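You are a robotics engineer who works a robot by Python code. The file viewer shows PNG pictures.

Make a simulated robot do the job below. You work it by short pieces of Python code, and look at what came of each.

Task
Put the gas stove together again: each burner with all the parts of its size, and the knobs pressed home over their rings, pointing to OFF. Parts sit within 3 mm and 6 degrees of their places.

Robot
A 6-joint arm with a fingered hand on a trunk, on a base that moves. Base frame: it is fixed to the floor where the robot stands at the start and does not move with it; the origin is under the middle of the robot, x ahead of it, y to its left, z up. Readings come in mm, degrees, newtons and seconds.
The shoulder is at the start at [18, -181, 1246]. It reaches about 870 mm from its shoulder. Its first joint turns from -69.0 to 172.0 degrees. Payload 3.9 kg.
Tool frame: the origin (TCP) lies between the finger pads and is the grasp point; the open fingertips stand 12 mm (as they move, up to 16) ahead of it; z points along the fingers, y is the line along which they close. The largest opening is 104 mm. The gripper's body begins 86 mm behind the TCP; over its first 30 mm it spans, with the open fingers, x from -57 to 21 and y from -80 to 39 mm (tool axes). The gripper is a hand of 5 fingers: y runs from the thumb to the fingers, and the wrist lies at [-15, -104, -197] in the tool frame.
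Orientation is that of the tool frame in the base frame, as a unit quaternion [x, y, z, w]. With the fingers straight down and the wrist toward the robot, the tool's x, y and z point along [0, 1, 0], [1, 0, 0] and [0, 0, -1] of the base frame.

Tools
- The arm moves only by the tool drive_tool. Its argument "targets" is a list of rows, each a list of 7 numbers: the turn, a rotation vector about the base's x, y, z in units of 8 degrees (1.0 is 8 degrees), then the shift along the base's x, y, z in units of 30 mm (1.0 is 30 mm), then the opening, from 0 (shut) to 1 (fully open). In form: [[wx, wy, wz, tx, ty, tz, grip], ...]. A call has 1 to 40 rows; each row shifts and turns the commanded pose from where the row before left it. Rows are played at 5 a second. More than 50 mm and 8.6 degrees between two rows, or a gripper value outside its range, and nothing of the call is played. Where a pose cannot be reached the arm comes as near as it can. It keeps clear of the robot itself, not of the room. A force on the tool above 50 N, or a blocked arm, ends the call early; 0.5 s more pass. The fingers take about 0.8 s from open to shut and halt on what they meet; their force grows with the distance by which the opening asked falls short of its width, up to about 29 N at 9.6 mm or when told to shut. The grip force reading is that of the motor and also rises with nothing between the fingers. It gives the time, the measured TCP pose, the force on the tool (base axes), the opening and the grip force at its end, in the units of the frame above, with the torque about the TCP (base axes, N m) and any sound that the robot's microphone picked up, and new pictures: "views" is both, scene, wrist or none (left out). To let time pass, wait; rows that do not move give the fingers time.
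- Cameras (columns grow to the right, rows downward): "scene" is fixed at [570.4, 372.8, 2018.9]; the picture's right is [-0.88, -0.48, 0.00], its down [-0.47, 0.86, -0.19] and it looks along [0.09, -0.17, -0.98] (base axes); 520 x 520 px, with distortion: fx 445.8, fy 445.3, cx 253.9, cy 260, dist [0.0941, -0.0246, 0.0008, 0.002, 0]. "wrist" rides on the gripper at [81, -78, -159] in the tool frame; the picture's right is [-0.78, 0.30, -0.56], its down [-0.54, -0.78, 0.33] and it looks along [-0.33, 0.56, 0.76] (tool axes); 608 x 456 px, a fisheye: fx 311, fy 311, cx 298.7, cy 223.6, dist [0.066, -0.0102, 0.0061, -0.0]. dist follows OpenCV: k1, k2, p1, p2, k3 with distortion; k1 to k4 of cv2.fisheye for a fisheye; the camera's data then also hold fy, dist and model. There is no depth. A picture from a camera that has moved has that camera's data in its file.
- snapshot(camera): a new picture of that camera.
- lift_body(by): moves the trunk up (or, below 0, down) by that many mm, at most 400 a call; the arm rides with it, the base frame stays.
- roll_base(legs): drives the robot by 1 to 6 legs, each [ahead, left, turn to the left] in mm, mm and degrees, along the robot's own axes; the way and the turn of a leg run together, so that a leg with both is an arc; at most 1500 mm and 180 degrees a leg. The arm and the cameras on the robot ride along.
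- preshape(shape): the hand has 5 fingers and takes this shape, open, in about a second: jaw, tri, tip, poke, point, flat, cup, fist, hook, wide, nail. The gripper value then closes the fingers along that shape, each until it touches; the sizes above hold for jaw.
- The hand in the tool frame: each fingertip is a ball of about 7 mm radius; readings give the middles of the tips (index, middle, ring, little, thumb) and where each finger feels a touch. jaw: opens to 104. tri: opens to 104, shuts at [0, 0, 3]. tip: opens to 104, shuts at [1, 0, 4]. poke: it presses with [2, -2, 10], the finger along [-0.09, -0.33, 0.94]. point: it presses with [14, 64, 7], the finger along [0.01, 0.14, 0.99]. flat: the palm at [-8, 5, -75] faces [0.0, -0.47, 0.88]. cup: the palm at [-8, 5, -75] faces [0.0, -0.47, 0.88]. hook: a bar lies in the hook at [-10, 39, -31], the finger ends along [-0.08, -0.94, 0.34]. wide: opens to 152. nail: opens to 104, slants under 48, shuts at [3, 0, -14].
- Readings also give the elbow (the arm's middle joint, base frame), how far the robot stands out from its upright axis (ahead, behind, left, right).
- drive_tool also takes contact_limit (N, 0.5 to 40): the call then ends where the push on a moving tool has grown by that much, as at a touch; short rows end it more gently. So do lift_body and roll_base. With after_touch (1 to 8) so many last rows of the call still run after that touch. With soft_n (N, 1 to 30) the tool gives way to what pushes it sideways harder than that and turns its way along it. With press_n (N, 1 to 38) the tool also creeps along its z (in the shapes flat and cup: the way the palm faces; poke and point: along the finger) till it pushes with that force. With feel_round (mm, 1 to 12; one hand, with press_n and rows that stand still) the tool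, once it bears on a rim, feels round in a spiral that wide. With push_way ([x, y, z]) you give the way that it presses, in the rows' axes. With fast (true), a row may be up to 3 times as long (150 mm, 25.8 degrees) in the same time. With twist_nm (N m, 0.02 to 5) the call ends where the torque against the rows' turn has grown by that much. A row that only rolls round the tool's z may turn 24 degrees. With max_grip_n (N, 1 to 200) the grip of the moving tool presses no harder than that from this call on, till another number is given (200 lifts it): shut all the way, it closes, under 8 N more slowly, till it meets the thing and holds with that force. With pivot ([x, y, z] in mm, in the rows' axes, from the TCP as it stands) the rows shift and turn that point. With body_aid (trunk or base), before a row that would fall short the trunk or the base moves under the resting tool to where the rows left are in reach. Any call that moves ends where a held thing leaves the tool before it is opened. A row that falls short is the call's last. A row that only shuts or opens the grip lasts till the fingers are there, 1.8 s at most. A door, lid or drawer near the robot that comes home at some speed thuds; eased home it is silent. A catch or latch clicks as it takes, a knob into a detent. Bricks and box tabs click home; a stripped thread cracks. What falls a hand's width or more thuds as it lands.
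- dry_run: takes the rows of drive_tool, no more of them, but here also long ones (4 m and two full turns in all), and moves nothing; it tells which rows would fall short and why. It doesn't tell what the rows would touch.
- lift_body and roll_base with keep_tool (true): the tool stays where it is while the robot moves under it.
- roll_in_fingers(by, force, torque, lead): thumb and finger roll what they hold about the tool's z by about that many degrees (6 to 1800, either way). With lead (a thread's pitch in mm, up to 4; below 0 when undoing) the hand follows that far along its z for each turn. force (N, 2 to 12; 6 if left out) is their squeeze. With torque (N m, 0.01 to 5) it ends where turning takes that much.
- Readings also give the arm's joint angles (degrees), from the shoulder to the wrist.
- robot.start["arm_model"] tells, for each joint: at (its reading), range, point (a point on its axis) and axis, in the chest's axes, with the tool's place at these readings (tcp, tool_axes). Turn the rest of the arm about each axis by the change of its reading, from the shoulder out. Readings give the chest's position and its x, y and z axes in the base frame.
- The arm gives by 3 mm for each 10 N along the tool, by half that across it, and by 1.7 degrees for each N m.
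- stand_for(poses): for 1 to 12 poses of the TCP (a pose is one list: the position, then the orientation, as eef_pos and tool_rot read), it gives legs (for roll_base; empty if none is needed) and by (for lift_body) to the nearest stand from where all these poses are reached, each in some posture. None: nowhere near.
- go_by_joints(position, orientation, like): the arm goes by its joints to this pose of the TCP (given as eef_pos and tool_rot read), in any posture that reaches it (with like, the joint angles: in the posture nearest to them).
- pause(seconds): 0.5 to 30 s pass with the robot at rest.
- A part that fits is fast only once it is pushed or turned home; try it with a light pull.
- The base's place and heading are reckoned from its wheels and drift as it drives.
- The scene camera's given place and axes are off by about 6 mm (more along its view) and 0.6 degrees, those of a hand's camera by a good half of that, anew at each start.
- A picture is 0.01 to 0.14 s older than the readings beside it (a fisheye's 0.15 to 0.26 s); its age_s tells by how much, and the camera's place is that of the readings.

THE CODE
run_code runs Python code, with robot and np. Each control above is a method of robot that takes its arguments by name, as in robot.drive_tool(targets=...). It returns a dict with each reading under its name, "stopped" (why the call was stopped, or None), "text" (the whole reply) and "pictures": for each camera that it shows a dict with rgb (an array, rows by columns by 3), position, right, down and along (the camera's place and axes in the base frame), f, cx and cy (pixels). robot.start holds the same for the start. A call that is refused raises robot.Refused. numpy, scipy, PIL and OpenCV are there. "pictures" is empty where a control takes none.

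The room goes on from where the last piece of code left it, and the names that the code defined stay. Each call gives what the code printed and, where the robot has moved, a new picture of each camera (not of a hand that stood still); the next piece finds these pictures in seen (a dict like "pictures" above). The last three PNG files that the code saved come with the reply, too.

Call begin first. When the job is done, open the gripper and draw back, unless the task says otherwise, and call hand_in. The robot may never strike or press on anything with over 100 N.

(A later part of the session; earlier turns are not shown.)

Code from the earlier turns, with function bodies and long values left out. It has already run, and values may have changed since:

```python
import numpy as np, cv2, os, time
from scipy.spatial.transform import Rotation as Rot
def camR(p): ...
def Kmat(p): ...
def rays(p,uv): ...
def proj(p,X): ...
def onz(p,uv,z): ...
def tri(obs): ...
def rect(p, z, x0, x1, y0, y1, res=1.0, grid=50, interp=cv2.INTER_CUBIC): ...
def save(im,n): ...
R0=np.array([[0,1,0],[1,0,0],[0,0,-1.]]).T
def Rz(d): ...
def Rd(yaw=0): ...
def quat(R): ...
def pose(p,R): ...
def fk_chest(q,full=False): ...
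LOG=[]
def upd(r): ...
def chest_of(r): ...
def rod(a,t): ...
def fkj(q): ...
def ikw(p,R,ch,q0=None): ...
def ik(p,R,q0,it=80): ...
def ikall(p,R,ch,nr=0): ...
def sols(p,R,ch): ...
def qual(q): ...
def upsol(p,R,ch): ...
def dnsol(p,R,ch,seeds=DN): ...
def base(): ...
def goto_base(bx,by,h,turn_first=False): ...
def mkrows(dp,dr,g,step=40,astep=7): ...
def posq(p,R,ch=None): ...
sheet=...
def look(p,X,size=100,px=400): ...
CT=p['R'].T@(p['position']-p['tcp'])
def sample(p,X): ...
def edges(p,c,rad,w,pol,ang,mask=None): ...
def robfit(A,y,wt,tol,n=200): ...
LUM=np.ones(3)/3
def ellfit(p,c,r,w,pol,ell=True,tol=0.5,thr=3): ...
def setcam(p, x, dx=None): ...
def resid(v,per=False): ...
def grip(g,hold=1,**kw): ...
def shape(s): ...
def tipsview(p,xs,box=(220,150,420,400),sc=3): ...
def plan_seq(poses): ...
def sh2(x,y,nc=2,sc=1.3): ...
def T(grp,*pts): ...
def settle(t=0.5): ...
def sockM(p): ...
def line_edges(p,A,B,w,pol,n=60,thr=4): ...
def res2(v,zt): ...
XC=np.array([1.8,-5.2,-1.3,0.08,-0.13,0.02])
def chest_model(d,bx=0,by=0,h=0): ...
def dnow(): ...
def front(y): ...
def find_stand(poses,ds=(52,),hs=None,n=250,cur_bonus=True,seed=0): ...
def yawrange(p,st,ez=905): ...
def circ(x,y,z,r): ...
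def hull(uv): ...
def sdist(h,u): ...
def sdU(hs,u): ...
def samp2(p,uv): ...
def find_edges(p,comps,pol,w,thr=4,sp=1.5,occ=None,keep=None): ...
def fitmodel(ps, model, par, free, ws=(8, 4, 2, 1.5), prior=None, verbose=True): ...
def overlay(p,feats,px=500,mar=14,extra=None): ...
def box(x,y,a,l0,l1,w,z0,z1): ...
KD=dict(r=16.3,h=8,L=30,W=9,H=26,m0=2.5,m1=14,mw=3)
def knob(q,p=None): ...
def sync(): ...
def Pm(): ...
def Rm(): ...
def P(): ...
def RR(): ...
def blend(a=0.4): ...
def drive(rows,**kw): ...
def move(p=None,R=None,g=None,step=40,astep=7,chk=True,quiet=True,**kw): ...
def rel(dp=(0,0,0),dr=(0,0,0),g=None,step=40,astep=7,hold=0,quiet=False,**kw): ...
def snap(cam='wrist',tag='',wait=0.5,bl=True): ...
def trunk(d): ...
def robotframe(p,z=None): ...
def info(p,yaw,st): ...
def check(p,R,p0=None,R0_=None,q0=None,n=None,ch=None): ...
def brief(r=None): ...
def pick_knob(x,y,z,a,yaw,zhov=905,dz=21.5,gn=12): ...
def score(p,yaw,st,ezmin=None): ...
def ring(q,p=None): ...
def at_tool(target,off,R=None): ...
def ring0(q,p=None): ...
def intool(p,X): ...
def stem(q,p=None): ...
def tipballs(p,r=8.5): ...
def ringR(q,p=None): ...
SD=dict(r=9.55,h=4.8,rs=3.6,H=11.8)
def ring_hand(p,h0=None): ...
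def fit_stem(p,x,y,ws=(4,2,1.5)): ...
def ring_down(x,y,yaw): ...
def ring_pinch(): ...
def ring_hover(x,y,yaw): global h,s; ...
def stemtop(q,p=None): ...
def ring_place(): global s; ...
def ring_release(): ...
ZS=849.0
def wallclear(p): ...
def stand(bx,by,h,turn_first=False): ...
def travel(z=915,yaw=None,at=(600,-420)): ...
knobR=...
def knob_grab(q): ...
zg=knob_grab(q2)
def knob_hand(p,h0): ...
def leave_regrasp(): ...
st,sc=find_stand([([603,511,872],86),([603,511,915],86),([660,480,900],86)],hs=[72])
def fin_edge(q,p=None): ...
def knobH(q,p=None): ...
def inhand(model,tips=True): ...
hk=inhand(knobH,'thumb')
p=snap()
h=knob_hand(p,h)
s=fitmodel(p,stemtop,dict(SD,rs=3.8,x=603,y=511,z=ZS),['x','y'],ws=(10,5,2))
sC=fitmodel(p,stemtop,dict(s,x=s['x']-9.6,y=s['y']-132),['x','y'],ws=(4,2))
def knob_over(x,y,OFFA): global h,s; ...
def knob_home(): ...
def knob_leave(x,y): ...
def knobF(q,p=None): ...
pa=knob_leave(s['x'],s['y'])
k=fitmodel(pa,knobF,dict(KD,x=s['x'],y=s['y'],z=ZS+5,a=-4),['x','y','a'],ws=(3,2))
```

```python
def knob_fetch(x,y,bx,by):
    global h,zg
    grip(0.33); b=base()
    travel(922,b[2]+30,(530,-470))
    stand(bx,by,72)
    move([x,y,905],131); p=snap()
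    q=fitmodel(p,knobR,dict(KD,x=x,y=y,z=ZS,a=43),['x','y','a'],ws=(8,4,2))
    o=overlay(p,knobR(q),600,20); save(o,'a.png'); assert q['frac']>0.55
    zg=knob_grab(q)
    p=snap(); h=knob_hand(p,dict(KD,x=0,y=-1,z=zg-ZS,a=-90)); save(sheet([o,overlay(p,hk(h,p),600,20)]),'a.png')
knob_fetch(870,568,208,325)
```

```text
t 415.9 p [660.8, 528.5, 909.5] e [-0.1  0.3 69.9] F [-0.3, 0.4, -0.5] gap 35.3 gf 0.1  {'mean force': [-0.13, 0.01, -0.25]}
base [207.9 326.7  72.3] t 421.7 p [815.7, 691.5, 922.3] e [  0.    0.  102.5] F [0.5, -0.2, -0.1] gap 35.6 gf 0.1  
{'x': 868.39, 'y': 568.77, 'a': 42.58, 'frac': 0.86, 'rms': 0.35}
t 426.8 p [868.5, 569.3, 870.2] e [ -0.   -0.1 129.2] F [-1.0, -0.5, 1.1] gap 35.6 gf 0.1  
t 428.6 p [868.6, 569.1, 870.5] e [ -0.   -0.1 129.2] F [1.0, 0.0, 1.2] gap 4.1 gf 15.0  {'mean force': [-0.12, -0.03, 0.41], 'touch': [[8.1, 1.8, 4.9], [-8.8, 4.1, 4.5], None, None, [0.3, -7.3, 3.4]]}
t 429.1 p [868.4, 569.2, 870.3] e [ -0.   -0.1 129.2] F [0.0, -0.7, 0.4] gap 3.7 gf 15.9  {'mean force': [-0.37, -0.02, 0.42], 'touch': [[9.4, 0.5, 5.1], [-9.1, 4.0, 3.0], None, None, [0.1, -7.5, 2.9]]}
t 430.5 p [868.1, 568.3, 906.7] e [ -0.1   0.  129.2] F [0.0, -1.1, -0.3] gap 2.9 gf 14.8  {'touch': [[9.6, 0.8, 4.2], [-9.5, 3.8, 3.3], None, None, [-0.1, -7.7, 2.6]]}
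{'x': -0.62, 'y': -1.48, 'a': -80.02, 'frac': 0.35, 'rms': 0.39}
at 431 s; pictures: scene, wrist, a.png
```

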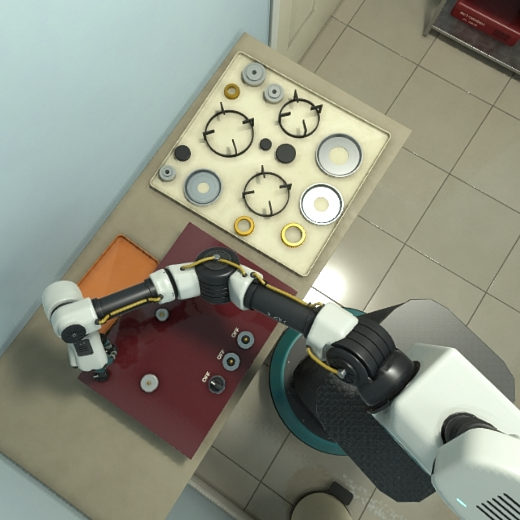

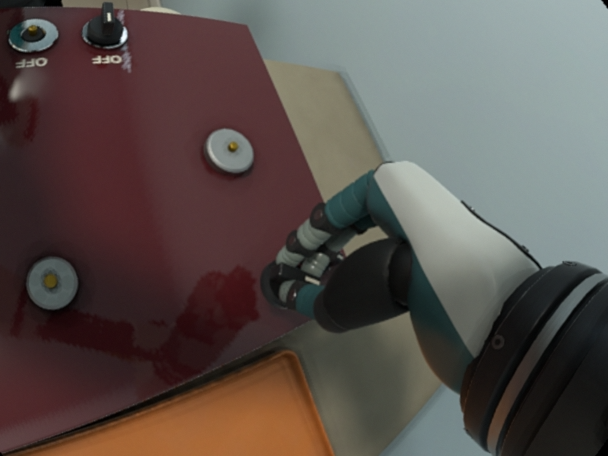

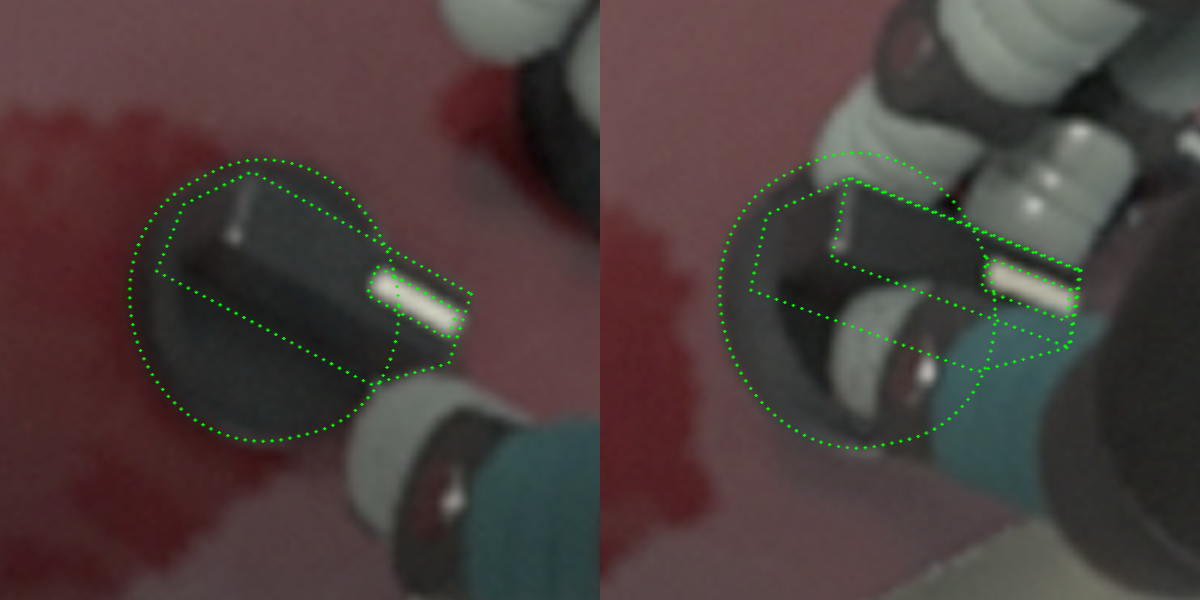

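```python
def knob_carry(x,y,bx,by):
    global h,s
    move([P()[0],P()[1],920]); leave_regrasp()
    stand(bx,by,72)
    move([x+50,y-15,910],80,step=25); p=snap(); h=knob_hand(p,h)
    s=fitmodel(p,stemtop,dict(SD,rs=3.8,x=x,y=y,z=ZS),['x','y'],ws=(10,5,2))
    sC=fitmodel(p,stemtop,dict(s,x=s['x']-4.3,y=s['y']-66),['x','y'],ws=(4,2)); 
    print('OFF dir',np.degrees(np.arctan2(s['y']-sC['y'],s['x']-sC['x']))-90)
    return p
p=knob_carry(598,444,138,-100)
knob_over(s['x'],s['y'],-3.9)
```

```text
base [144.2 -99.4  72.3] t 437.8 p [727.8, 321.7, 919.8] e [-0.1  0.1 84.6] F [0.1, 0.9, -0.1] gap 2.7 gf 14.9  {'touch': [[8.4, 1.2, 3.9], [-10.5, 3.5, 4.3], None, None, [1.4, -7.9, 3.2]]}
{'x': -0.62, 'y': -1.89, 'a': -80.84, 'frac': 0.29, 'rms': 0.36}
{'x': 601.88, 'y': 441.64, 'frac': 1.0, 'rms': 0.12}
{'x': 597.53, 'y': 376.37, 'frac': 1.0, 'rms': 0.11}
OFF dir -3.8119967036779485
{'x': -0.54, 'y': -2.01, 'a': -80.25, 'frac': 0.3, 'rms': 0.32}
{'x': 601.36, 'y': 442.3, 'frac': 0.8, 'rms': 0.47}
t 447.7 p [600.7, 445.5, 874.5] e [ 0.1 -0.2 77.1] F [1.0, -0.4, 1.5] gap 2.0 gf 14.8 STOP:stopped in row 18: the force on the tool changed by as much as was asked {'touch': [[8.1, 1.6, 4.2], [-9.3, 4.5, 3.9], None, None, [1.1, -8.0, 3.4]], 'heard': 'snap'}
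t 448.2 p [600.6, 445.5, 874.5] e [ 0.1 -0.2 77.1] F [1.1, 1.4, 2.0] gap 2.0 gf 15.2  {'mean force': [0.36, 0.67, 1.41], 'touch': [[7.8, 1.5, 3.9], [-9.5, 4.3, 4.5], None, None, [1.1, -7.6, 3.0]]}
knob bottom above stove 4.2000000000000455
at 448 s; pictures: scene, wrist, a.png
```

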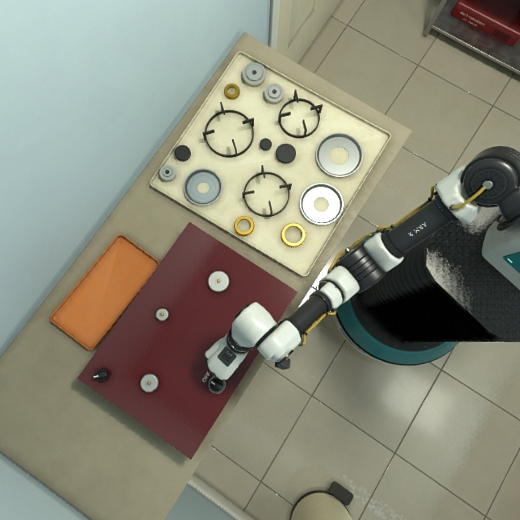

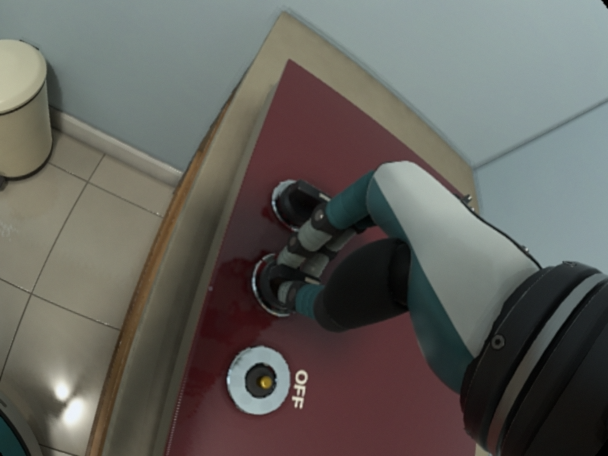

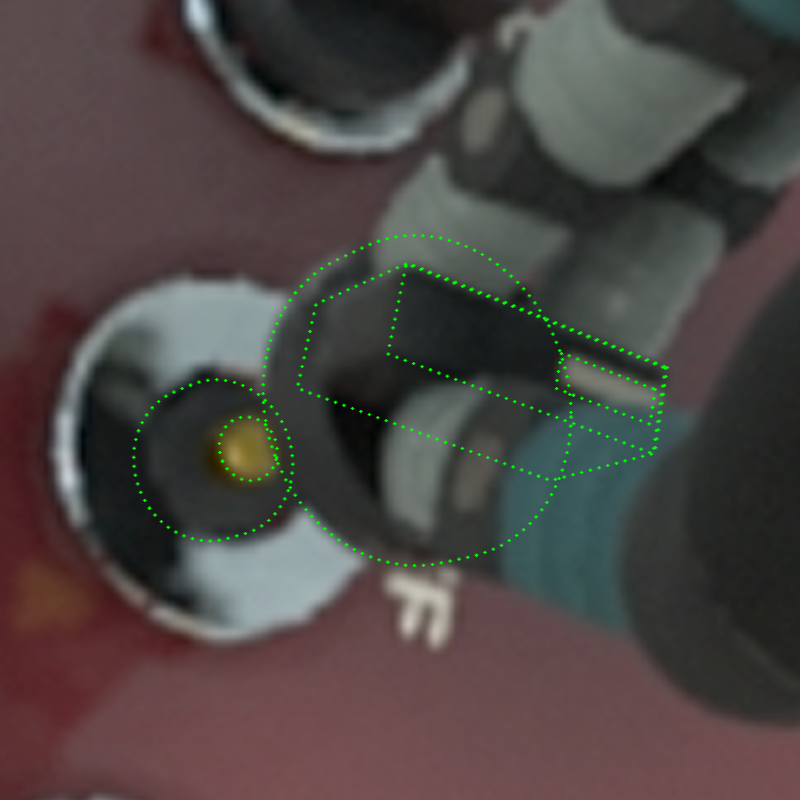

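```python
def knob_home():
    r=drive([[0,0,0,0,0,0,0.0]]*8,press_n=12); brief()
    for k in range(12):
        rel([0,0,1.2],quiet=True); r=settle(); f=r['mean force'][2]
        if f<-2.0: break
    brief(); print('steps',k+1)
    rel([0,0,-2.0],quiet=True); settle(); brief(); sync()
knob_home()
pa=knob_leave(s['x'],s['y'])
k=fitmodel(pa,knobF,dict(KD,x=s['x'],y=s['y'],z=ZS+5,a=-4),['x','y','a'],ws=(3,2))
save(overlay(pa,knobF(k),800,30),'a.png')
```

```text
t 450.1 p [600.6, 445.6, 874.2] e [ 0.  -0.2 76.9] F [1.0, -2.4, 12.6] gap 2.2 gf 15.5  {'mean force': [0.66, -0.87, 9.95], 'touch': [[7.7, 0.7, 4.1], [-9.1, 3.8, 4.0], None, None, [2.1, -10.3, 5.8]]}
t 457.5 p [601.5, 444.2, 875.2] e [-0.1 -0.  77. ] F [2.2, 0.3, -5.0] gap 1.9 gf 14.7  {'mean force': [1.58, 0.77, -4.33], 'touch': [[9.0, 0.9, 4.0], [-10.2, 4.3, 3.5], None, None, [1.5, -7.1, 2.8]]}
steps 8
t 458.8 p [601.1, 444.7, 874.0] e [-0.1 -0.1 77. ] F [1.3, 0.7, 1.8] gap 1.9 gf 14.9  {'mean force': [1.82, 0.15, 1.11], 'touch': [[9.3, 1.9, 3.9], [-9.8, 3.9, 4.5], None, None, [0.9, -7.6, 2.9]]}
t 460.9 p [600.7, 443.6, 873.9] e [ 0.   0.  77.1] F [-0.1, 0.3, 1.3] gap 28.3 gf 0.0  {'mean force': [0.48, 0.34, 0.54]}
t 462.2 p [601.7, 443.5, 906.9] e [ 0.  -0.1 77.1] F [0.1, -0.5, -0.8] gap 28.3 gf 0.0  
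{'x': 601.54, 'y': 442.72, 'a': -2.22, 'frac': 0.5, 'rms': 0.33}
at 464 s; pictures: scene, wrist, a.png
```

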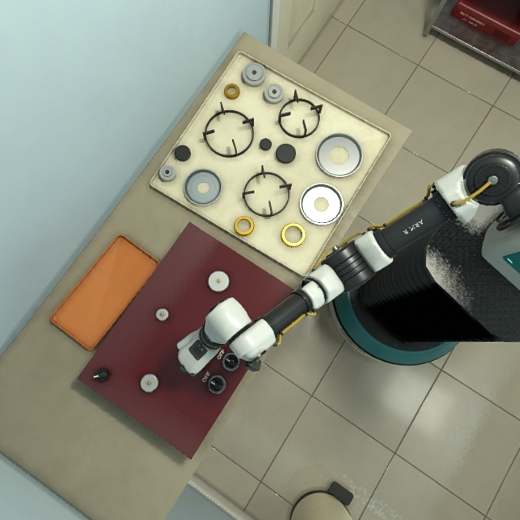

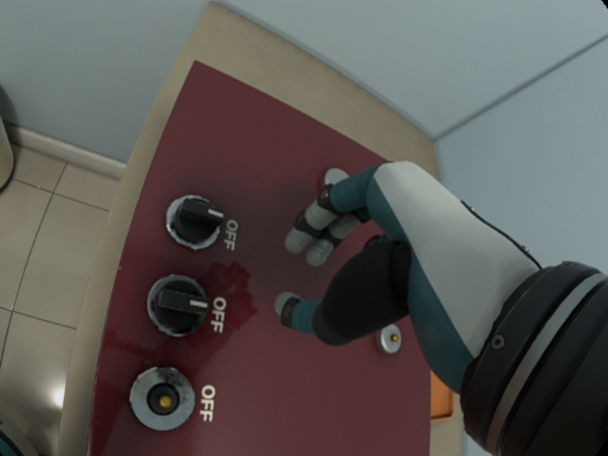

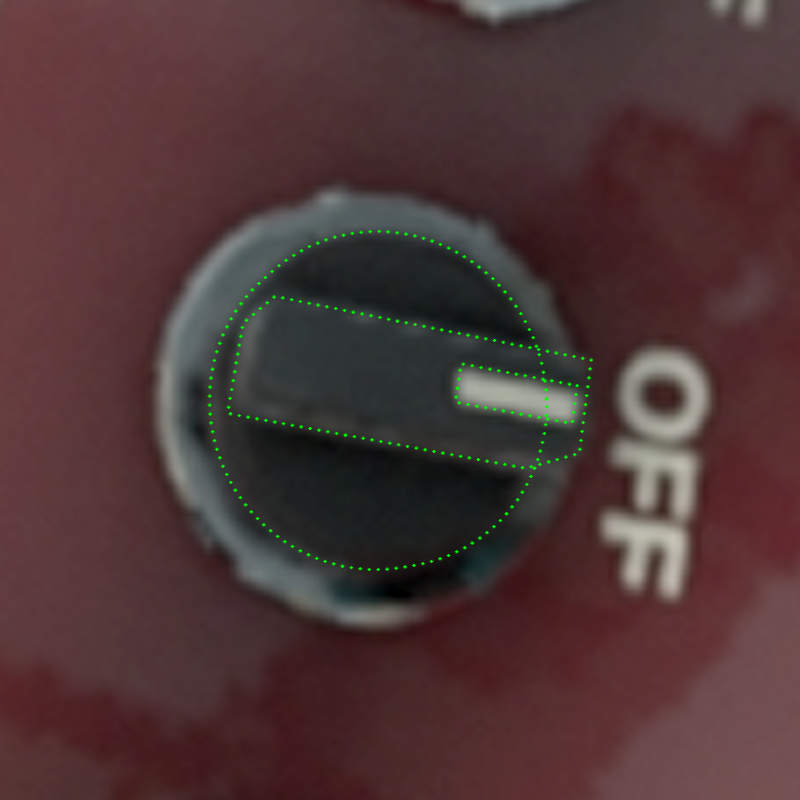

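```python
knob_fetch(864,632,210,372)
move([P()[0],P()[1],920]); leave_regrasp()
stand(133,-165,72)
move([645,365,910],80,step=25); p=snap(); h=knob_hand(p,h)
s=fitmodel(p,stemtop,dict(SD,rs=3.8,x=596,y=377,z=ZS),['x','y'],ws=(10,5,2))
save(sheet([overlay(p,hk(h,p),600,20),overlay(p,stem(s),600,30)]),'b.png')
```

```text
t 464.2 p [662.0, 462.1, 915.8] e [ 0.3  0.2 69.5] F [-0.2, -0.4, -0.2] gap 35.3 gf 0.0  {'mean force': [-0.02, -0.25, 0.07]}
base [212.5 383.7  72.3] t 471.1 p [820.2, 742.9, 922.9] e [  0.2  -0.3 102.2] F [-0.3, -0.3, -0.7] gap 35.6 gf 0.1  
{'x': 869.71, 'y': 633.91, 'a': 42.74, 'frac': 0.73, 'rms': 0.31}
t 475.8 p [869.5, 634.6, 868.8] e [  0.3   0.  129.3] F [1.3, 0.3, 0.1] gap 35.6 gf 0.0  
t 477.9 p [869.6, 634.6, 868.7] e [  0.1   0.1 129.3] F [1.0, 0.5, 1.8] gap 2.5 gf 15.5  {'mean force': [0.0, 0.04, 0.13], 'touch': [[9.0, -0.5, 4.4], [-6.7, -1.7, 3.9], None, None, [-0.2, -11.5, 2.8]]}
t 478.4 p [869.6, 634.5, 868.8] e [  0.1   0.1 129.3] F [0.3, 0.4, 1.5] gap 2.0 gf 15.4  {'mean force': [0.02, 0.51, 1.52], 'touch': [[8.8, 0.6, 3.5], [-6.1, -2.3, 4.6], None, None, [0.3, -10.1, 2.6]]}
t 479.9 p [869.5, 633.8, 904.7] e [  0.3   0.  129.3] F [0.5, 0.6, 0.6] gap 4.0 gf 14.9  {'touch': [[10.0, 1.1, 4.2], [-12.0, -3.4, 3.2], None, None, [0.4, -11.1, 3.2]]}
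{'x': -1.03, 'y': -0.54, 'a': -83.94, 'frac': 0.09, 'rms': 0.44}
base [ 131.1 -167.5   72.6] t 487.3 p [716.7, 255.8, 920.3] e [ 0.   0.  84.4] F [-0.3, 0.7, -0.2] gap 2.8 gf 14.6  {'touch': [[7.6, 0.0, 3.9], [-9.7, -1.4, 4.4], None, None, [-0.8, -9.9, 2.7]]}
{'x': -0.73, 'y': -3.45, 'a': -76.41, 'frac': 0.1, 'rms': 0.46}
{'x': 594.47, 'y': 380.04, 'frac': 1.0, 'rms': 0.31}
at 490 s; pictures: scene, wrist, a.png, b.png
```

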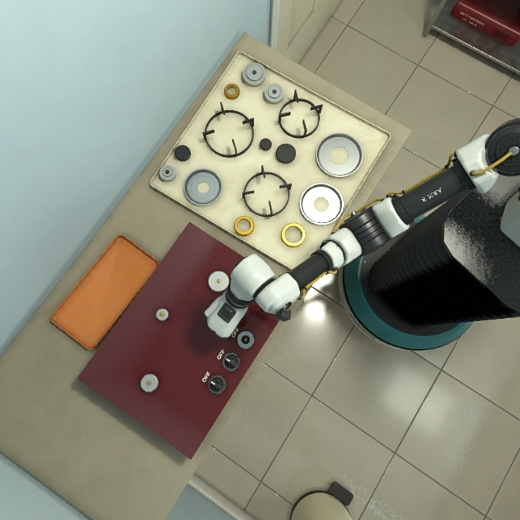

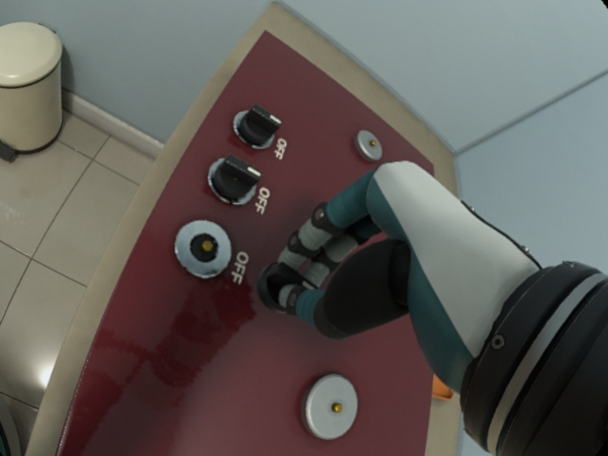

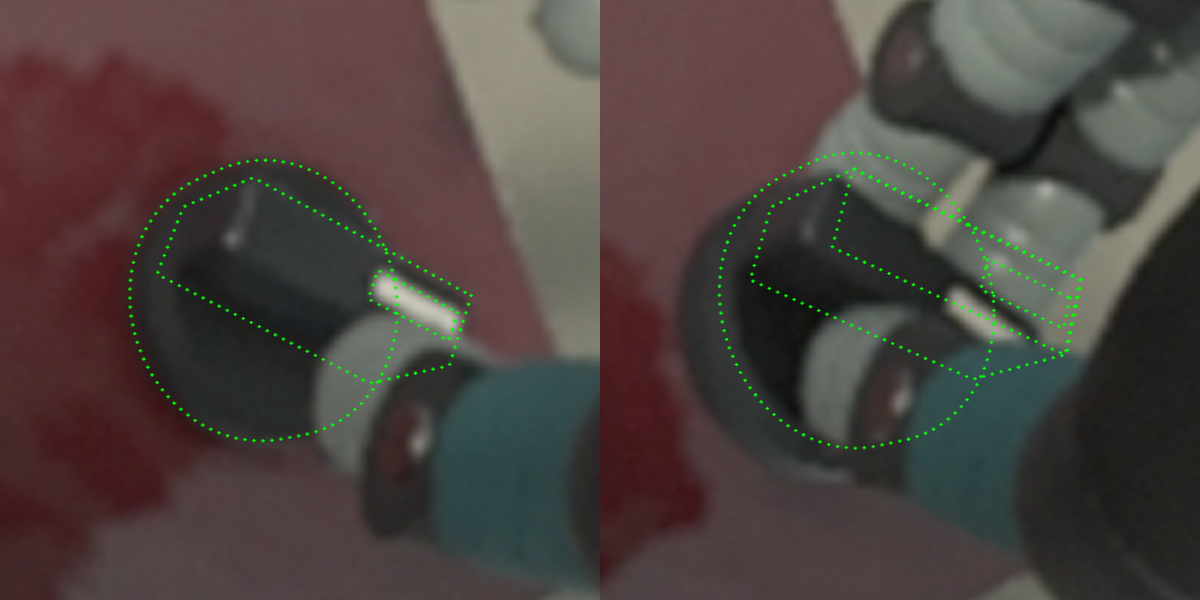

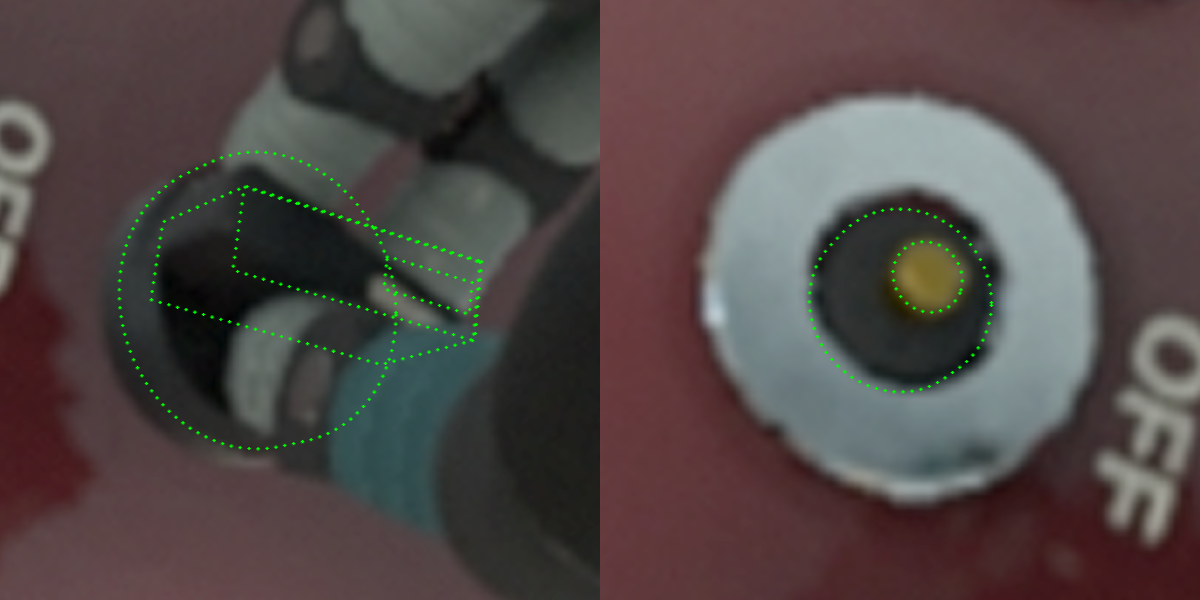

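```python
ims=[]
for zz in (19.7,21):
    h=fitmodel(p,hk,dict(KD,x=0.5,y=-4.8,z=zz,a=-95),['x','y','a'],ws=(2,1.5)); ims.append(overlay(p,hk(h,p),600,15))
h2=fitmodel(p,hk,dict(h,tx=0,ty=0),['x','y','a','z','tx','ty'],ws=(2,1.5),prior={'z':0.7,'tx':2,'ty':2}); ims.append(overlay(p,hk(h2,p),600,15))
save(sheet(ims,3),'a.png'); print(zg)
```

```text
{'x': 0.8, 'y': -5.34, 'a': -94.47, 'frac': 0.33, 'rms': 0.46}
{'x': 0.41, 'y': -4.64, 'a': -94.35, 'frac': 0.28, 'rms': 0.47}
{'x': 0.57, 'y': -6.05, 'a': -93.36, 'z': 21.28, 'tx': 4.64, 'ty': 2.45, 'frac': 0.38, 'rms': 0.35}
868.8
at 490 s; pictures: a.png
```

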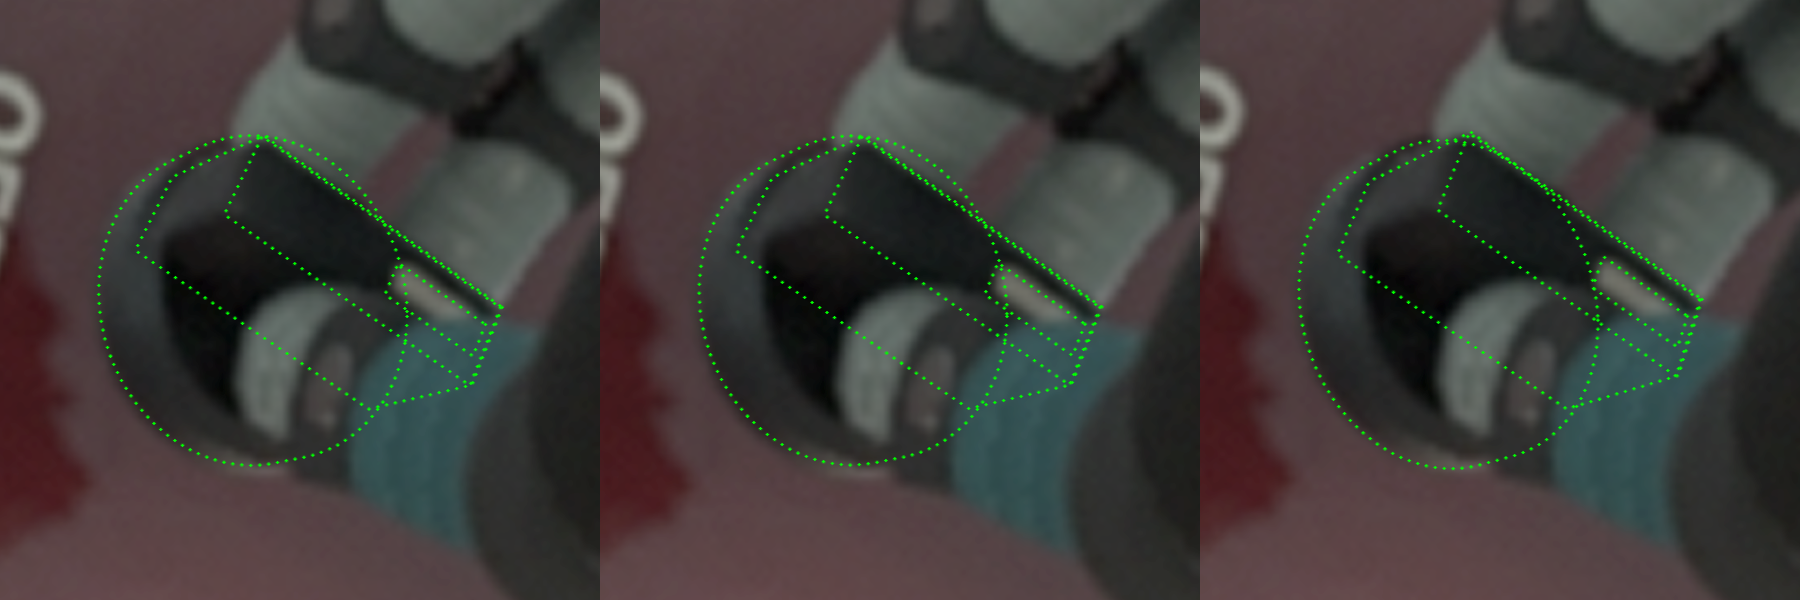

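```python
move([680,370,880],90); move([680,370,874],step=5)
r=rel([0,0,-10],step=1,contact_limit=2); zg=Pm()[2]
grip(0.33); rel([0,0,36],step=12)
p=snap(); q=fitmodel(p,knobR,dict(KD,x=679.5,y=365,z=ZS,a=-4),['x','y','a'],ws=(6,4,2)); o=overlay(p,knobR(q),600,20)
assert q['frac']>0.5
move([q['x'],q['y']+1,ZS+30],q['a']+88,step=12)
r=move([q['x'],q['y']+1,ZS+21.7],step=3,contact_limit=3,quiet=False)
r=grip(0.0,max_grip_n=15); settle(); zg=Pm()[2]; brief()
rel([0,0,40],step=8)
p=snap(); h=knob_hand(p,dict(KD,x=0,y=-1.3,z=zg-ZS,a=-87)); save(sheet([o,overlay(p,hk(h,p),600,20)]),'a.png')
```

```text
t 493.4 p [677.3, 370.5, 871.3] e [ 0.   0.3 90. ] F [0.8, 0.6, 0.2] gap 1.9 gf 14.7 STOP:stopped in row 6: the force on the tool changed by as much as was asked {'touch': [[9.2, -0.2, 2.4], [-6.3, -1.5, 3.8], None, None, [0.9, -9.6, 2.6]]}
t 495.0 p [679.1, 368.7, 870.1] e [ 0.   0.3 90. ] F [-0.6, -0.6, 0.2] gap 35.6 gf 0.0  {'mean force': [0.05, 0.04, -0.18]}
t 496.1 p [679.2, 369.7, 904.9] e [ 0.1  0.3 89.9] F [-0.3, -0.3, -0.5] gap 35.6 gf 0.1  
{'x': 674.87, 'y': 365.3, 'a': -2.82, 'frac': 0.65, 'rms': 0.45}
t 498.8 p [676.3, 366.5, 870.9] e [ 0.  -0.2 85.2] F [-0.5, 0.3, -0.1] gap 35.6 gf 0.0  
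t 500.6 p [676.0, 366.2, 870.6] e [ 0.  -0.1 85.2] F [-0.1, -1.0, 1.7] gap 4.8 gf 14.9  {'mean force': [-0.1, 0.06, 0.24], 'touch': [[9.4, 5.4, 3.8], [-8.5, 2.8, 3.5], None, None, [0.4, -6.7, 2.5]]}
t 501.1 p [676.2, 366.2, 870.7] e [-0.1 -0.1 85.2] F [-0.3, 0.4, 1.9] gap 4.6 gf 14.7  {'mean force': [0.08, 0.02, 0.44], 'touch': [[9.0, 5.5, 3.7], [-7.1, 3.7, 3.8], None, None, [0.1, -6.3, 3.1]]}
t 502.6 p [676.8, 364.1, 911.0] e [ 0.  -0.1 85.2] F [-0.8, 1.2, -0.6] gap 4.5 gf 14.9  {'touch': [[7.9, 4.8, 4.6], [-7.4, 4.0, 3.9], None, None, [0.1, -6.3, 2.7]]}
{'x': -0.39, 'y': 0.16, 'a': -93.65, 'frac': 0.32, 'rms': 0.37}
at 503 s; pictures: scene, wrist, a.png
```

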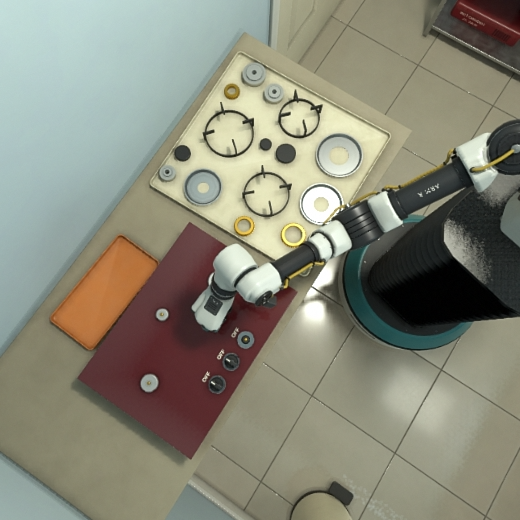

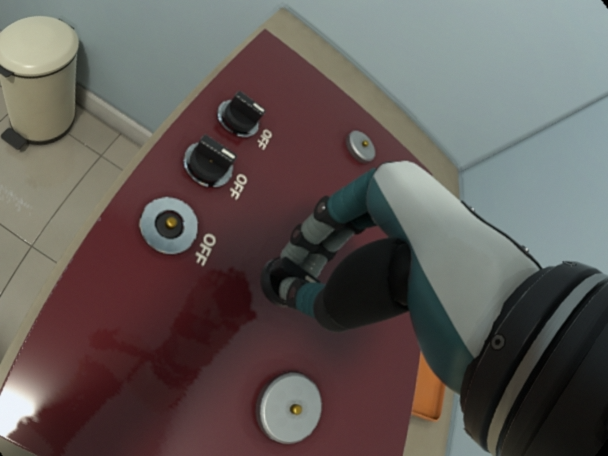

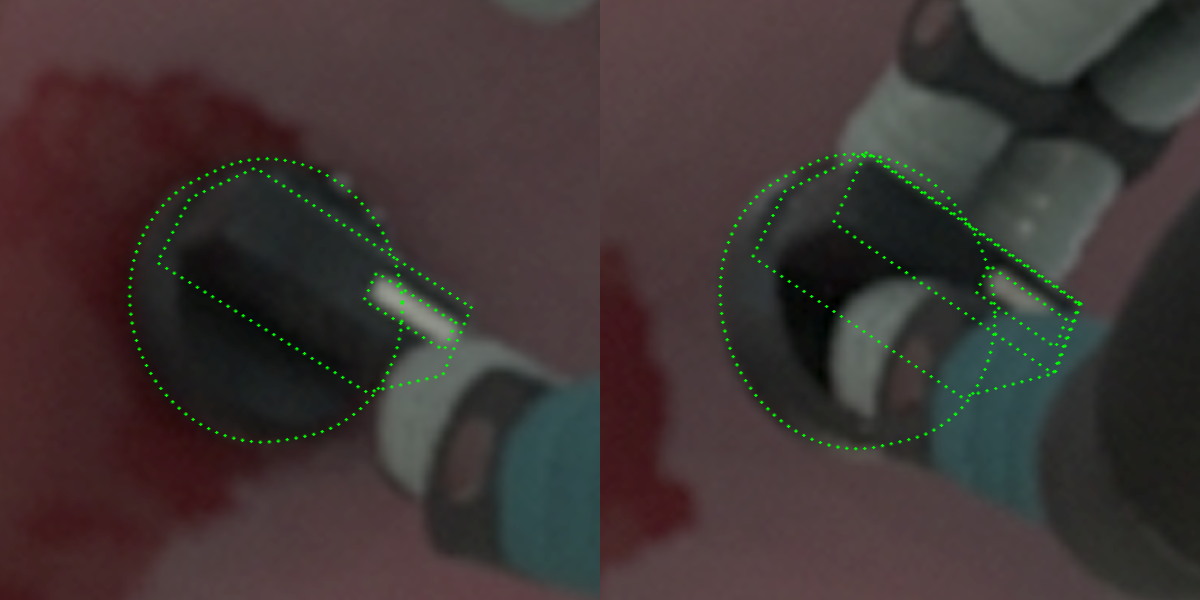

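```python
knob_over(s['x'],s['y'],-3.9)
snapped='snap' in str([l.get('heard') for l in LOG[-3:]]); print(snapped)
if snapped:
    knob_home()
    pa=knob_leave(s['x'],s['y'])
    ks=[fitmodel(pa,knobF,dict(KD,x=s['x']+4.4*i,y=s['y']+65.7*i,z=ZS+5,a=-4),['x','y','a'],ws=(3,2)) for i in range(3)]
    print('row',np.degrees(np.arctan2(ks[2]['y']-ks[0]['y'],ks[2]['x']-ks[0]['x']))-90)
    save(sheet([overlay(pa,knobF(k),550,20) for k in ks],3),'b.png')
```

```text
{'x': -0.84, 'y': -0.0, 'a': -91.73, 'frac': 0.29, 'rms': 0.37}
{'x': 593.51, 'y': 380.12, 'frac': 0.85, 'rms': 0.36}
t 510.6 p [592.3, 380.4, 873.9] e [ 0.1 -0.1 89.7] F [0.5, 1.0, 2.0] gap 5.0 gf 14.9  {'touch': [[8.8, 4.3, 3.3], [-9.1, 2.9, 4.4], None, None, [0.0, -5.9, 3.1]]}
t 511.1 p [592.4, 380.4, 873.9] e [ 0.1 -0.1 89.7] F [0.0, -0.2, 2.3] gap 5.0 gf 14.9  {'mean force': [-0.2, -0.35, 2.18], 'touch': [[9.4, 3.9, 4.6], [-8.4, 2.3, 4.6], None, None, [-0.6, -6.2, 2.7]]}
knob bottom above stove 3.199999999999932
False
at 511 s; pictures: scene, wrist, a.png
```

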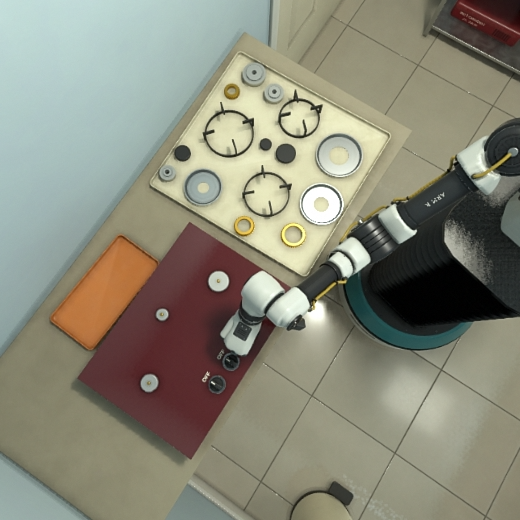

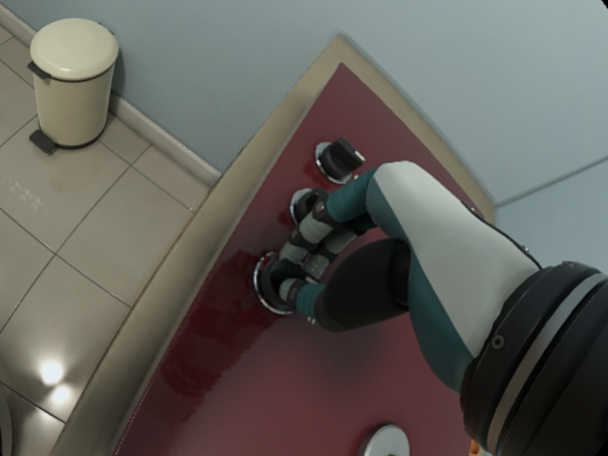

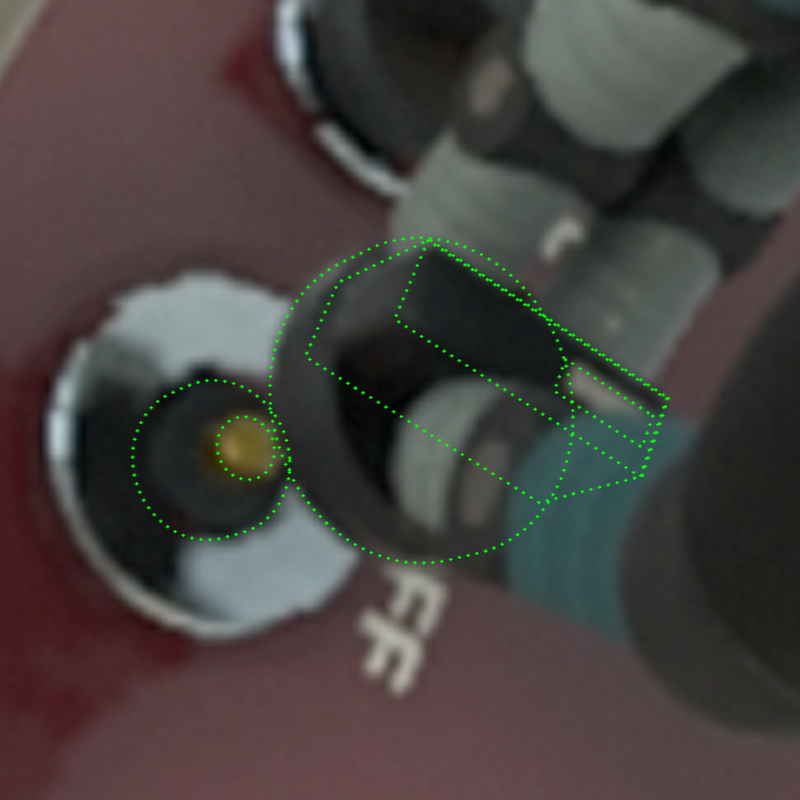

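```python
rel([0,0,0],[0,0,-1.2])
knob_home()
print([l.get('heard') for l in LOG[-30:] if l.get('heard')])
pa=knob_leave(s['x'],s['y'])
ks=[fitmodel(pa,knobF,dict(KD,x=s['x']+4.4*i,y=s['y']+65.7*i,z=ZS+5,a=-4),['x','y','a'],ws=(3,2)) for i in range(3)]
print('row',np.degrees(np.arctan2(ks[2]['y']-ks[0]['y'],ks[2]['x']-ks[0]['x']))-90)
save(sheet([overlay(pa,knobF(k),550,20) for k in ks],3),'b.png')
```

```text
t 511.5 p [592.3, 380.3, 873.8] e [ 0.1 -0.2 88.9] F [0.4, 0.2, 2.3] gap 5.0 gf 14.6  {'touch': [[9.5, 4.3, 3.6], [-9.0, 3.3, 4.2], None, None, [-0.5, -6.3, 2.7]]}
t 513.2 p [592.7, 380.7, 873.9] e [-0.1 -0.3 88.5] F [0.2, -1.4, 11.9] gap 5.4 gf 14.7  {'mean force': [0.7, -0.86, 10.22], 'touch': [[9.0, 4.2, 2.2], [-9.5, 2.9, 4.4], None, None, [1.5, -9.3, 5.2]], 'heard': 'snap'}
t 520.3 p [592.6, 380.2, 876.2] e [ 0.2 -0.1 88.6] F [1.5, 2.7, -2.3] gap 4.1 gf 14.9  {'mean force': [0.67, 2.95, -2.56], 'touch': [[9.6, 4.2, 3.3], [-8.6, 3.0, 4.1], None, None, [-1.1, -6.2, 3.1]]}
steps 8
t 521.2 p [592.5, 380.2, 876.0] e [ 0.1 -0.2 88.6] F [1.4, 2.4, 0.6] gap 4.2 gf 14.7  {'mean force': [1.34, 2.98, -0.72], 'touch': [[9.2, 3.9, 3.6], [-9.4, 3.3, 4.0], None, None, [0.1, -5.9, 3.2]]}
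['snap']
t 522.6 p [593.1, 381.7, 874.0] e [ 0.3 -0.2 88.6] F [0.5, 0.7, 0.3] gap 27.4 gf 0.1  {'mean force': [0.82, 0.82, -0.04]}
t 523.8 p [593.0, 381.0, 906.3] e [ 0.2 -0.2 88.6] F [0.0, -0.2, -0.3] gap 27.4 gf 0.1  
{'x': 593.8, 'y': 380.55, 'a': -2.62, 'frac': 0.49, 'rms': 0.46}
{'x': 597.9, 'y': 446.17, 'a': -0.76, 'frac': 0.62, 'rms': 0.44}
{'x': 602.52, 'y': 511.95, 'a': -0.66, 'frac': 0.73, 'rms': 0.39}
row -3.79307007378857
at 525 s; pictures: scene, wrist, b.png
```

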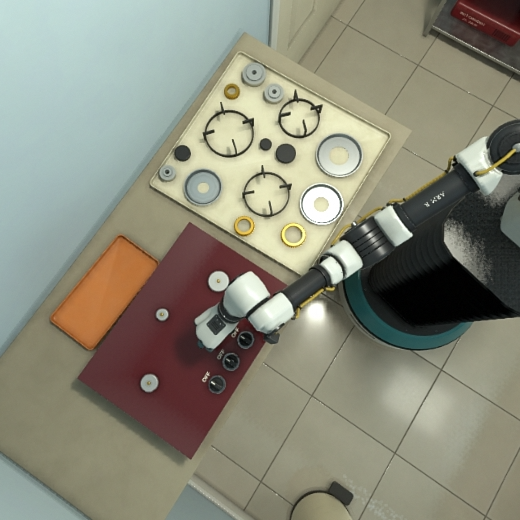

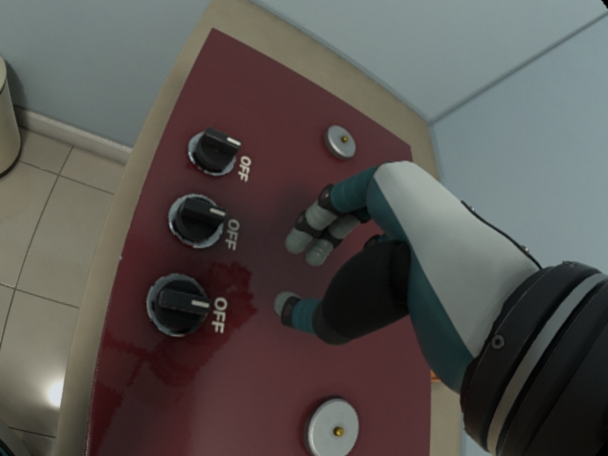

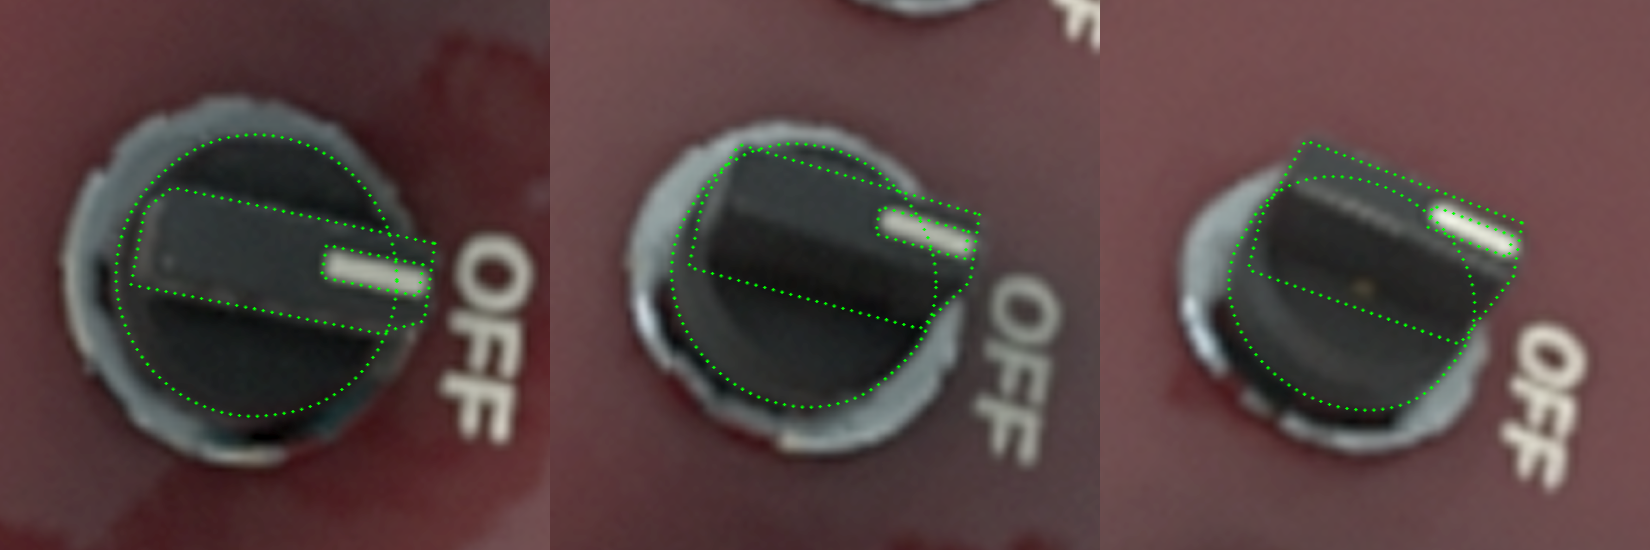

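```python
ims=[];KV=[]
for k in ks:
    t=at_tool([k['x'],k['y'],0],[CT[0]+XC[0],CT[1]+XC[1],0],Rd(80)); 
    try: move([t[0],t[1],897],80)
    except RuntimeError as e: print(e); continue
    p=snap(); KV.append(p); kk=fitmodel(p,knobF,k,['x','y','a'],ws=(3,2))
    im=rect(p,ZS+28.5,k['x']-30,k['x']+45,k['y']-30,k['y']+30,0.1,0); im=(255*(im/255.)**0.6).astype(np.uint8)
    c=np.array([(k['y']+30-kk['y'])*10,(k['x']+45-kk['x'])*10]); d=np.array([np.sin(np.radians(3.8)),-np.cos(np.radians(3.8))]); n=np.array([-d[1],d[0]])
    for o in (-55,55): cv2.line(im,tuple((c-d*300+n*o).astype(int)),tuple((c+d*450+n*o).astype(int)),(0,255,0),1,cv2.LINE_AA)
    ims.append(im)
for k in ks: fitmodel(KV,knobF,k,['x','y','a'],ws=(3,2))
save(sheet(ims,3),'a.png')
```

```text
path not ok (3, 3, np.float64(20.908645292310517)) [ 74.87  11.87   0.    23.54  16.29 -59.28 -21.51]
path not ok (2, 5, np.float64(3.2711995243706946)) [ 79.58   9.6    0.    14.96  10.31 -54.53 -13.26]
path not ok (2, 6, np.float64(14.847777787231415)) [ 84.58   8.62   0.     5.01   8.82 -49.19 -12.59]
code32:53: RuntimeWarning: divide by zero encountered in scalar divide
  par['frac']=(np.abs(e)<0.7).sum()/tot; par['rms']=np.sqrt(np.mean(e[np.abs(e)<1]**2)) if (np.abs(e)<1).any() else 9
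{'x': 593.8, 'y': 380.55, 'a': -2.62, 'frac': inf, 'rms': 0.0}
{'x': 597.9, 'y': 446.17, 'a': -0.76, 'frac': inf, 'rms': 0.0}
{'x': 602.52, 'y': 511.95, 'a': -0.66, 'frac': inf, 'rms': 0.0}
Traceback (most recent call last):
  File "code81", line 13, in <module>
    save(sheet(ims,3),'a.png')
         ~~~~~^^^^^^^
  File "code17", line 12, in sheet
    im=np.vstack([np.hstack(ims[i:i+nc]) for i in range(0,len(ims),nc)])
ValueError: need at least one array to concatenate
at 525 s; pictures: none, as the robot has not moved
```

```python
travel(925)
stand(70,170,55)
ims=[];KV=[]
for k in ks:
    t=at_tool([k['x'],k['y'],0],[CT[0]+XC[0],CT[1]+XC[1],0],Rd(60)); 
    try: move([t[0],t[1],900],60)
    except RuntimeError as e: print(e); continue
    p=snap(); KV.append(p); kk=fitmodel(p,knobF,k,['x','y','a'],ws=(8,5,3,2))
    im=rect(p,ZS+28.5,kk['x']-30,kk['x']+45,kk['y']-30,kk['y']+30,0.1,0); im=(255*(im/255.)**0.6).astype(np.uint8)[:750,:600].copy()
    c=np.array([300,450.]); d=np.array([np.sin(np.radians(3.8)),-np.cos(np.radians(3.8))]); n=np.array([-d[1],d[0]])
    for o in (-55,55): cv2.line(im,tuple((c-d*300+n*o).astype(int)),tuple((c+d*450+n*o).astype(int)),(0,255,0),1,cv2.LINE_AA)
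    ims.append(im); k.update(x=kk['x'],y=kk['y'])
ks=[fitmodel(KV,knobF,k,['x','y','a'],ws=(3,2)) for k in ks]
print('row',np.degrees(np.arctan2(ks[2]['y']-ks[0]['y'],ks[2]['x']-ks[0]['x']))-90)
save(sheet(ims,3),'a.png')
```

```text
base [ 65.5 175.2  54.7] t 531.3 p [757.1, 422.9, 923.8] e [-0.2 -0.2 49.8] F [0.1, 0.0, 0.4] gap 27.4 gf 0.1  
{'x': 590.01, 'y': 381.33, 'a': 12.9, 'frac': 0.33, 'rms': 0.5}
{'x': 595.59, 'y': 446.87, 'a': 13.07, 'frac': 0.3, 'rms': 0.5}
{'x': 598.8, 'y': 511.85, 'a': 15.28, 'frac': 0.24, 'rms': 0.48}
{'x': 589.74, 'y': 381.76, 'a': 8.53, 'frac': 0.13, 'rms': 0.51}
{'x': 596.04, 'y': 446.48, 'a': 1.35, 'frac': 0.2, 'rms': 0.58}
{'x': 600.11, 'y': 510.61, 'a': 8.36, 'frac': 0.26, 'rms': 0.53}
row -4.601710164799613
at 536 s; pictures: scene, wrist, a.png
```

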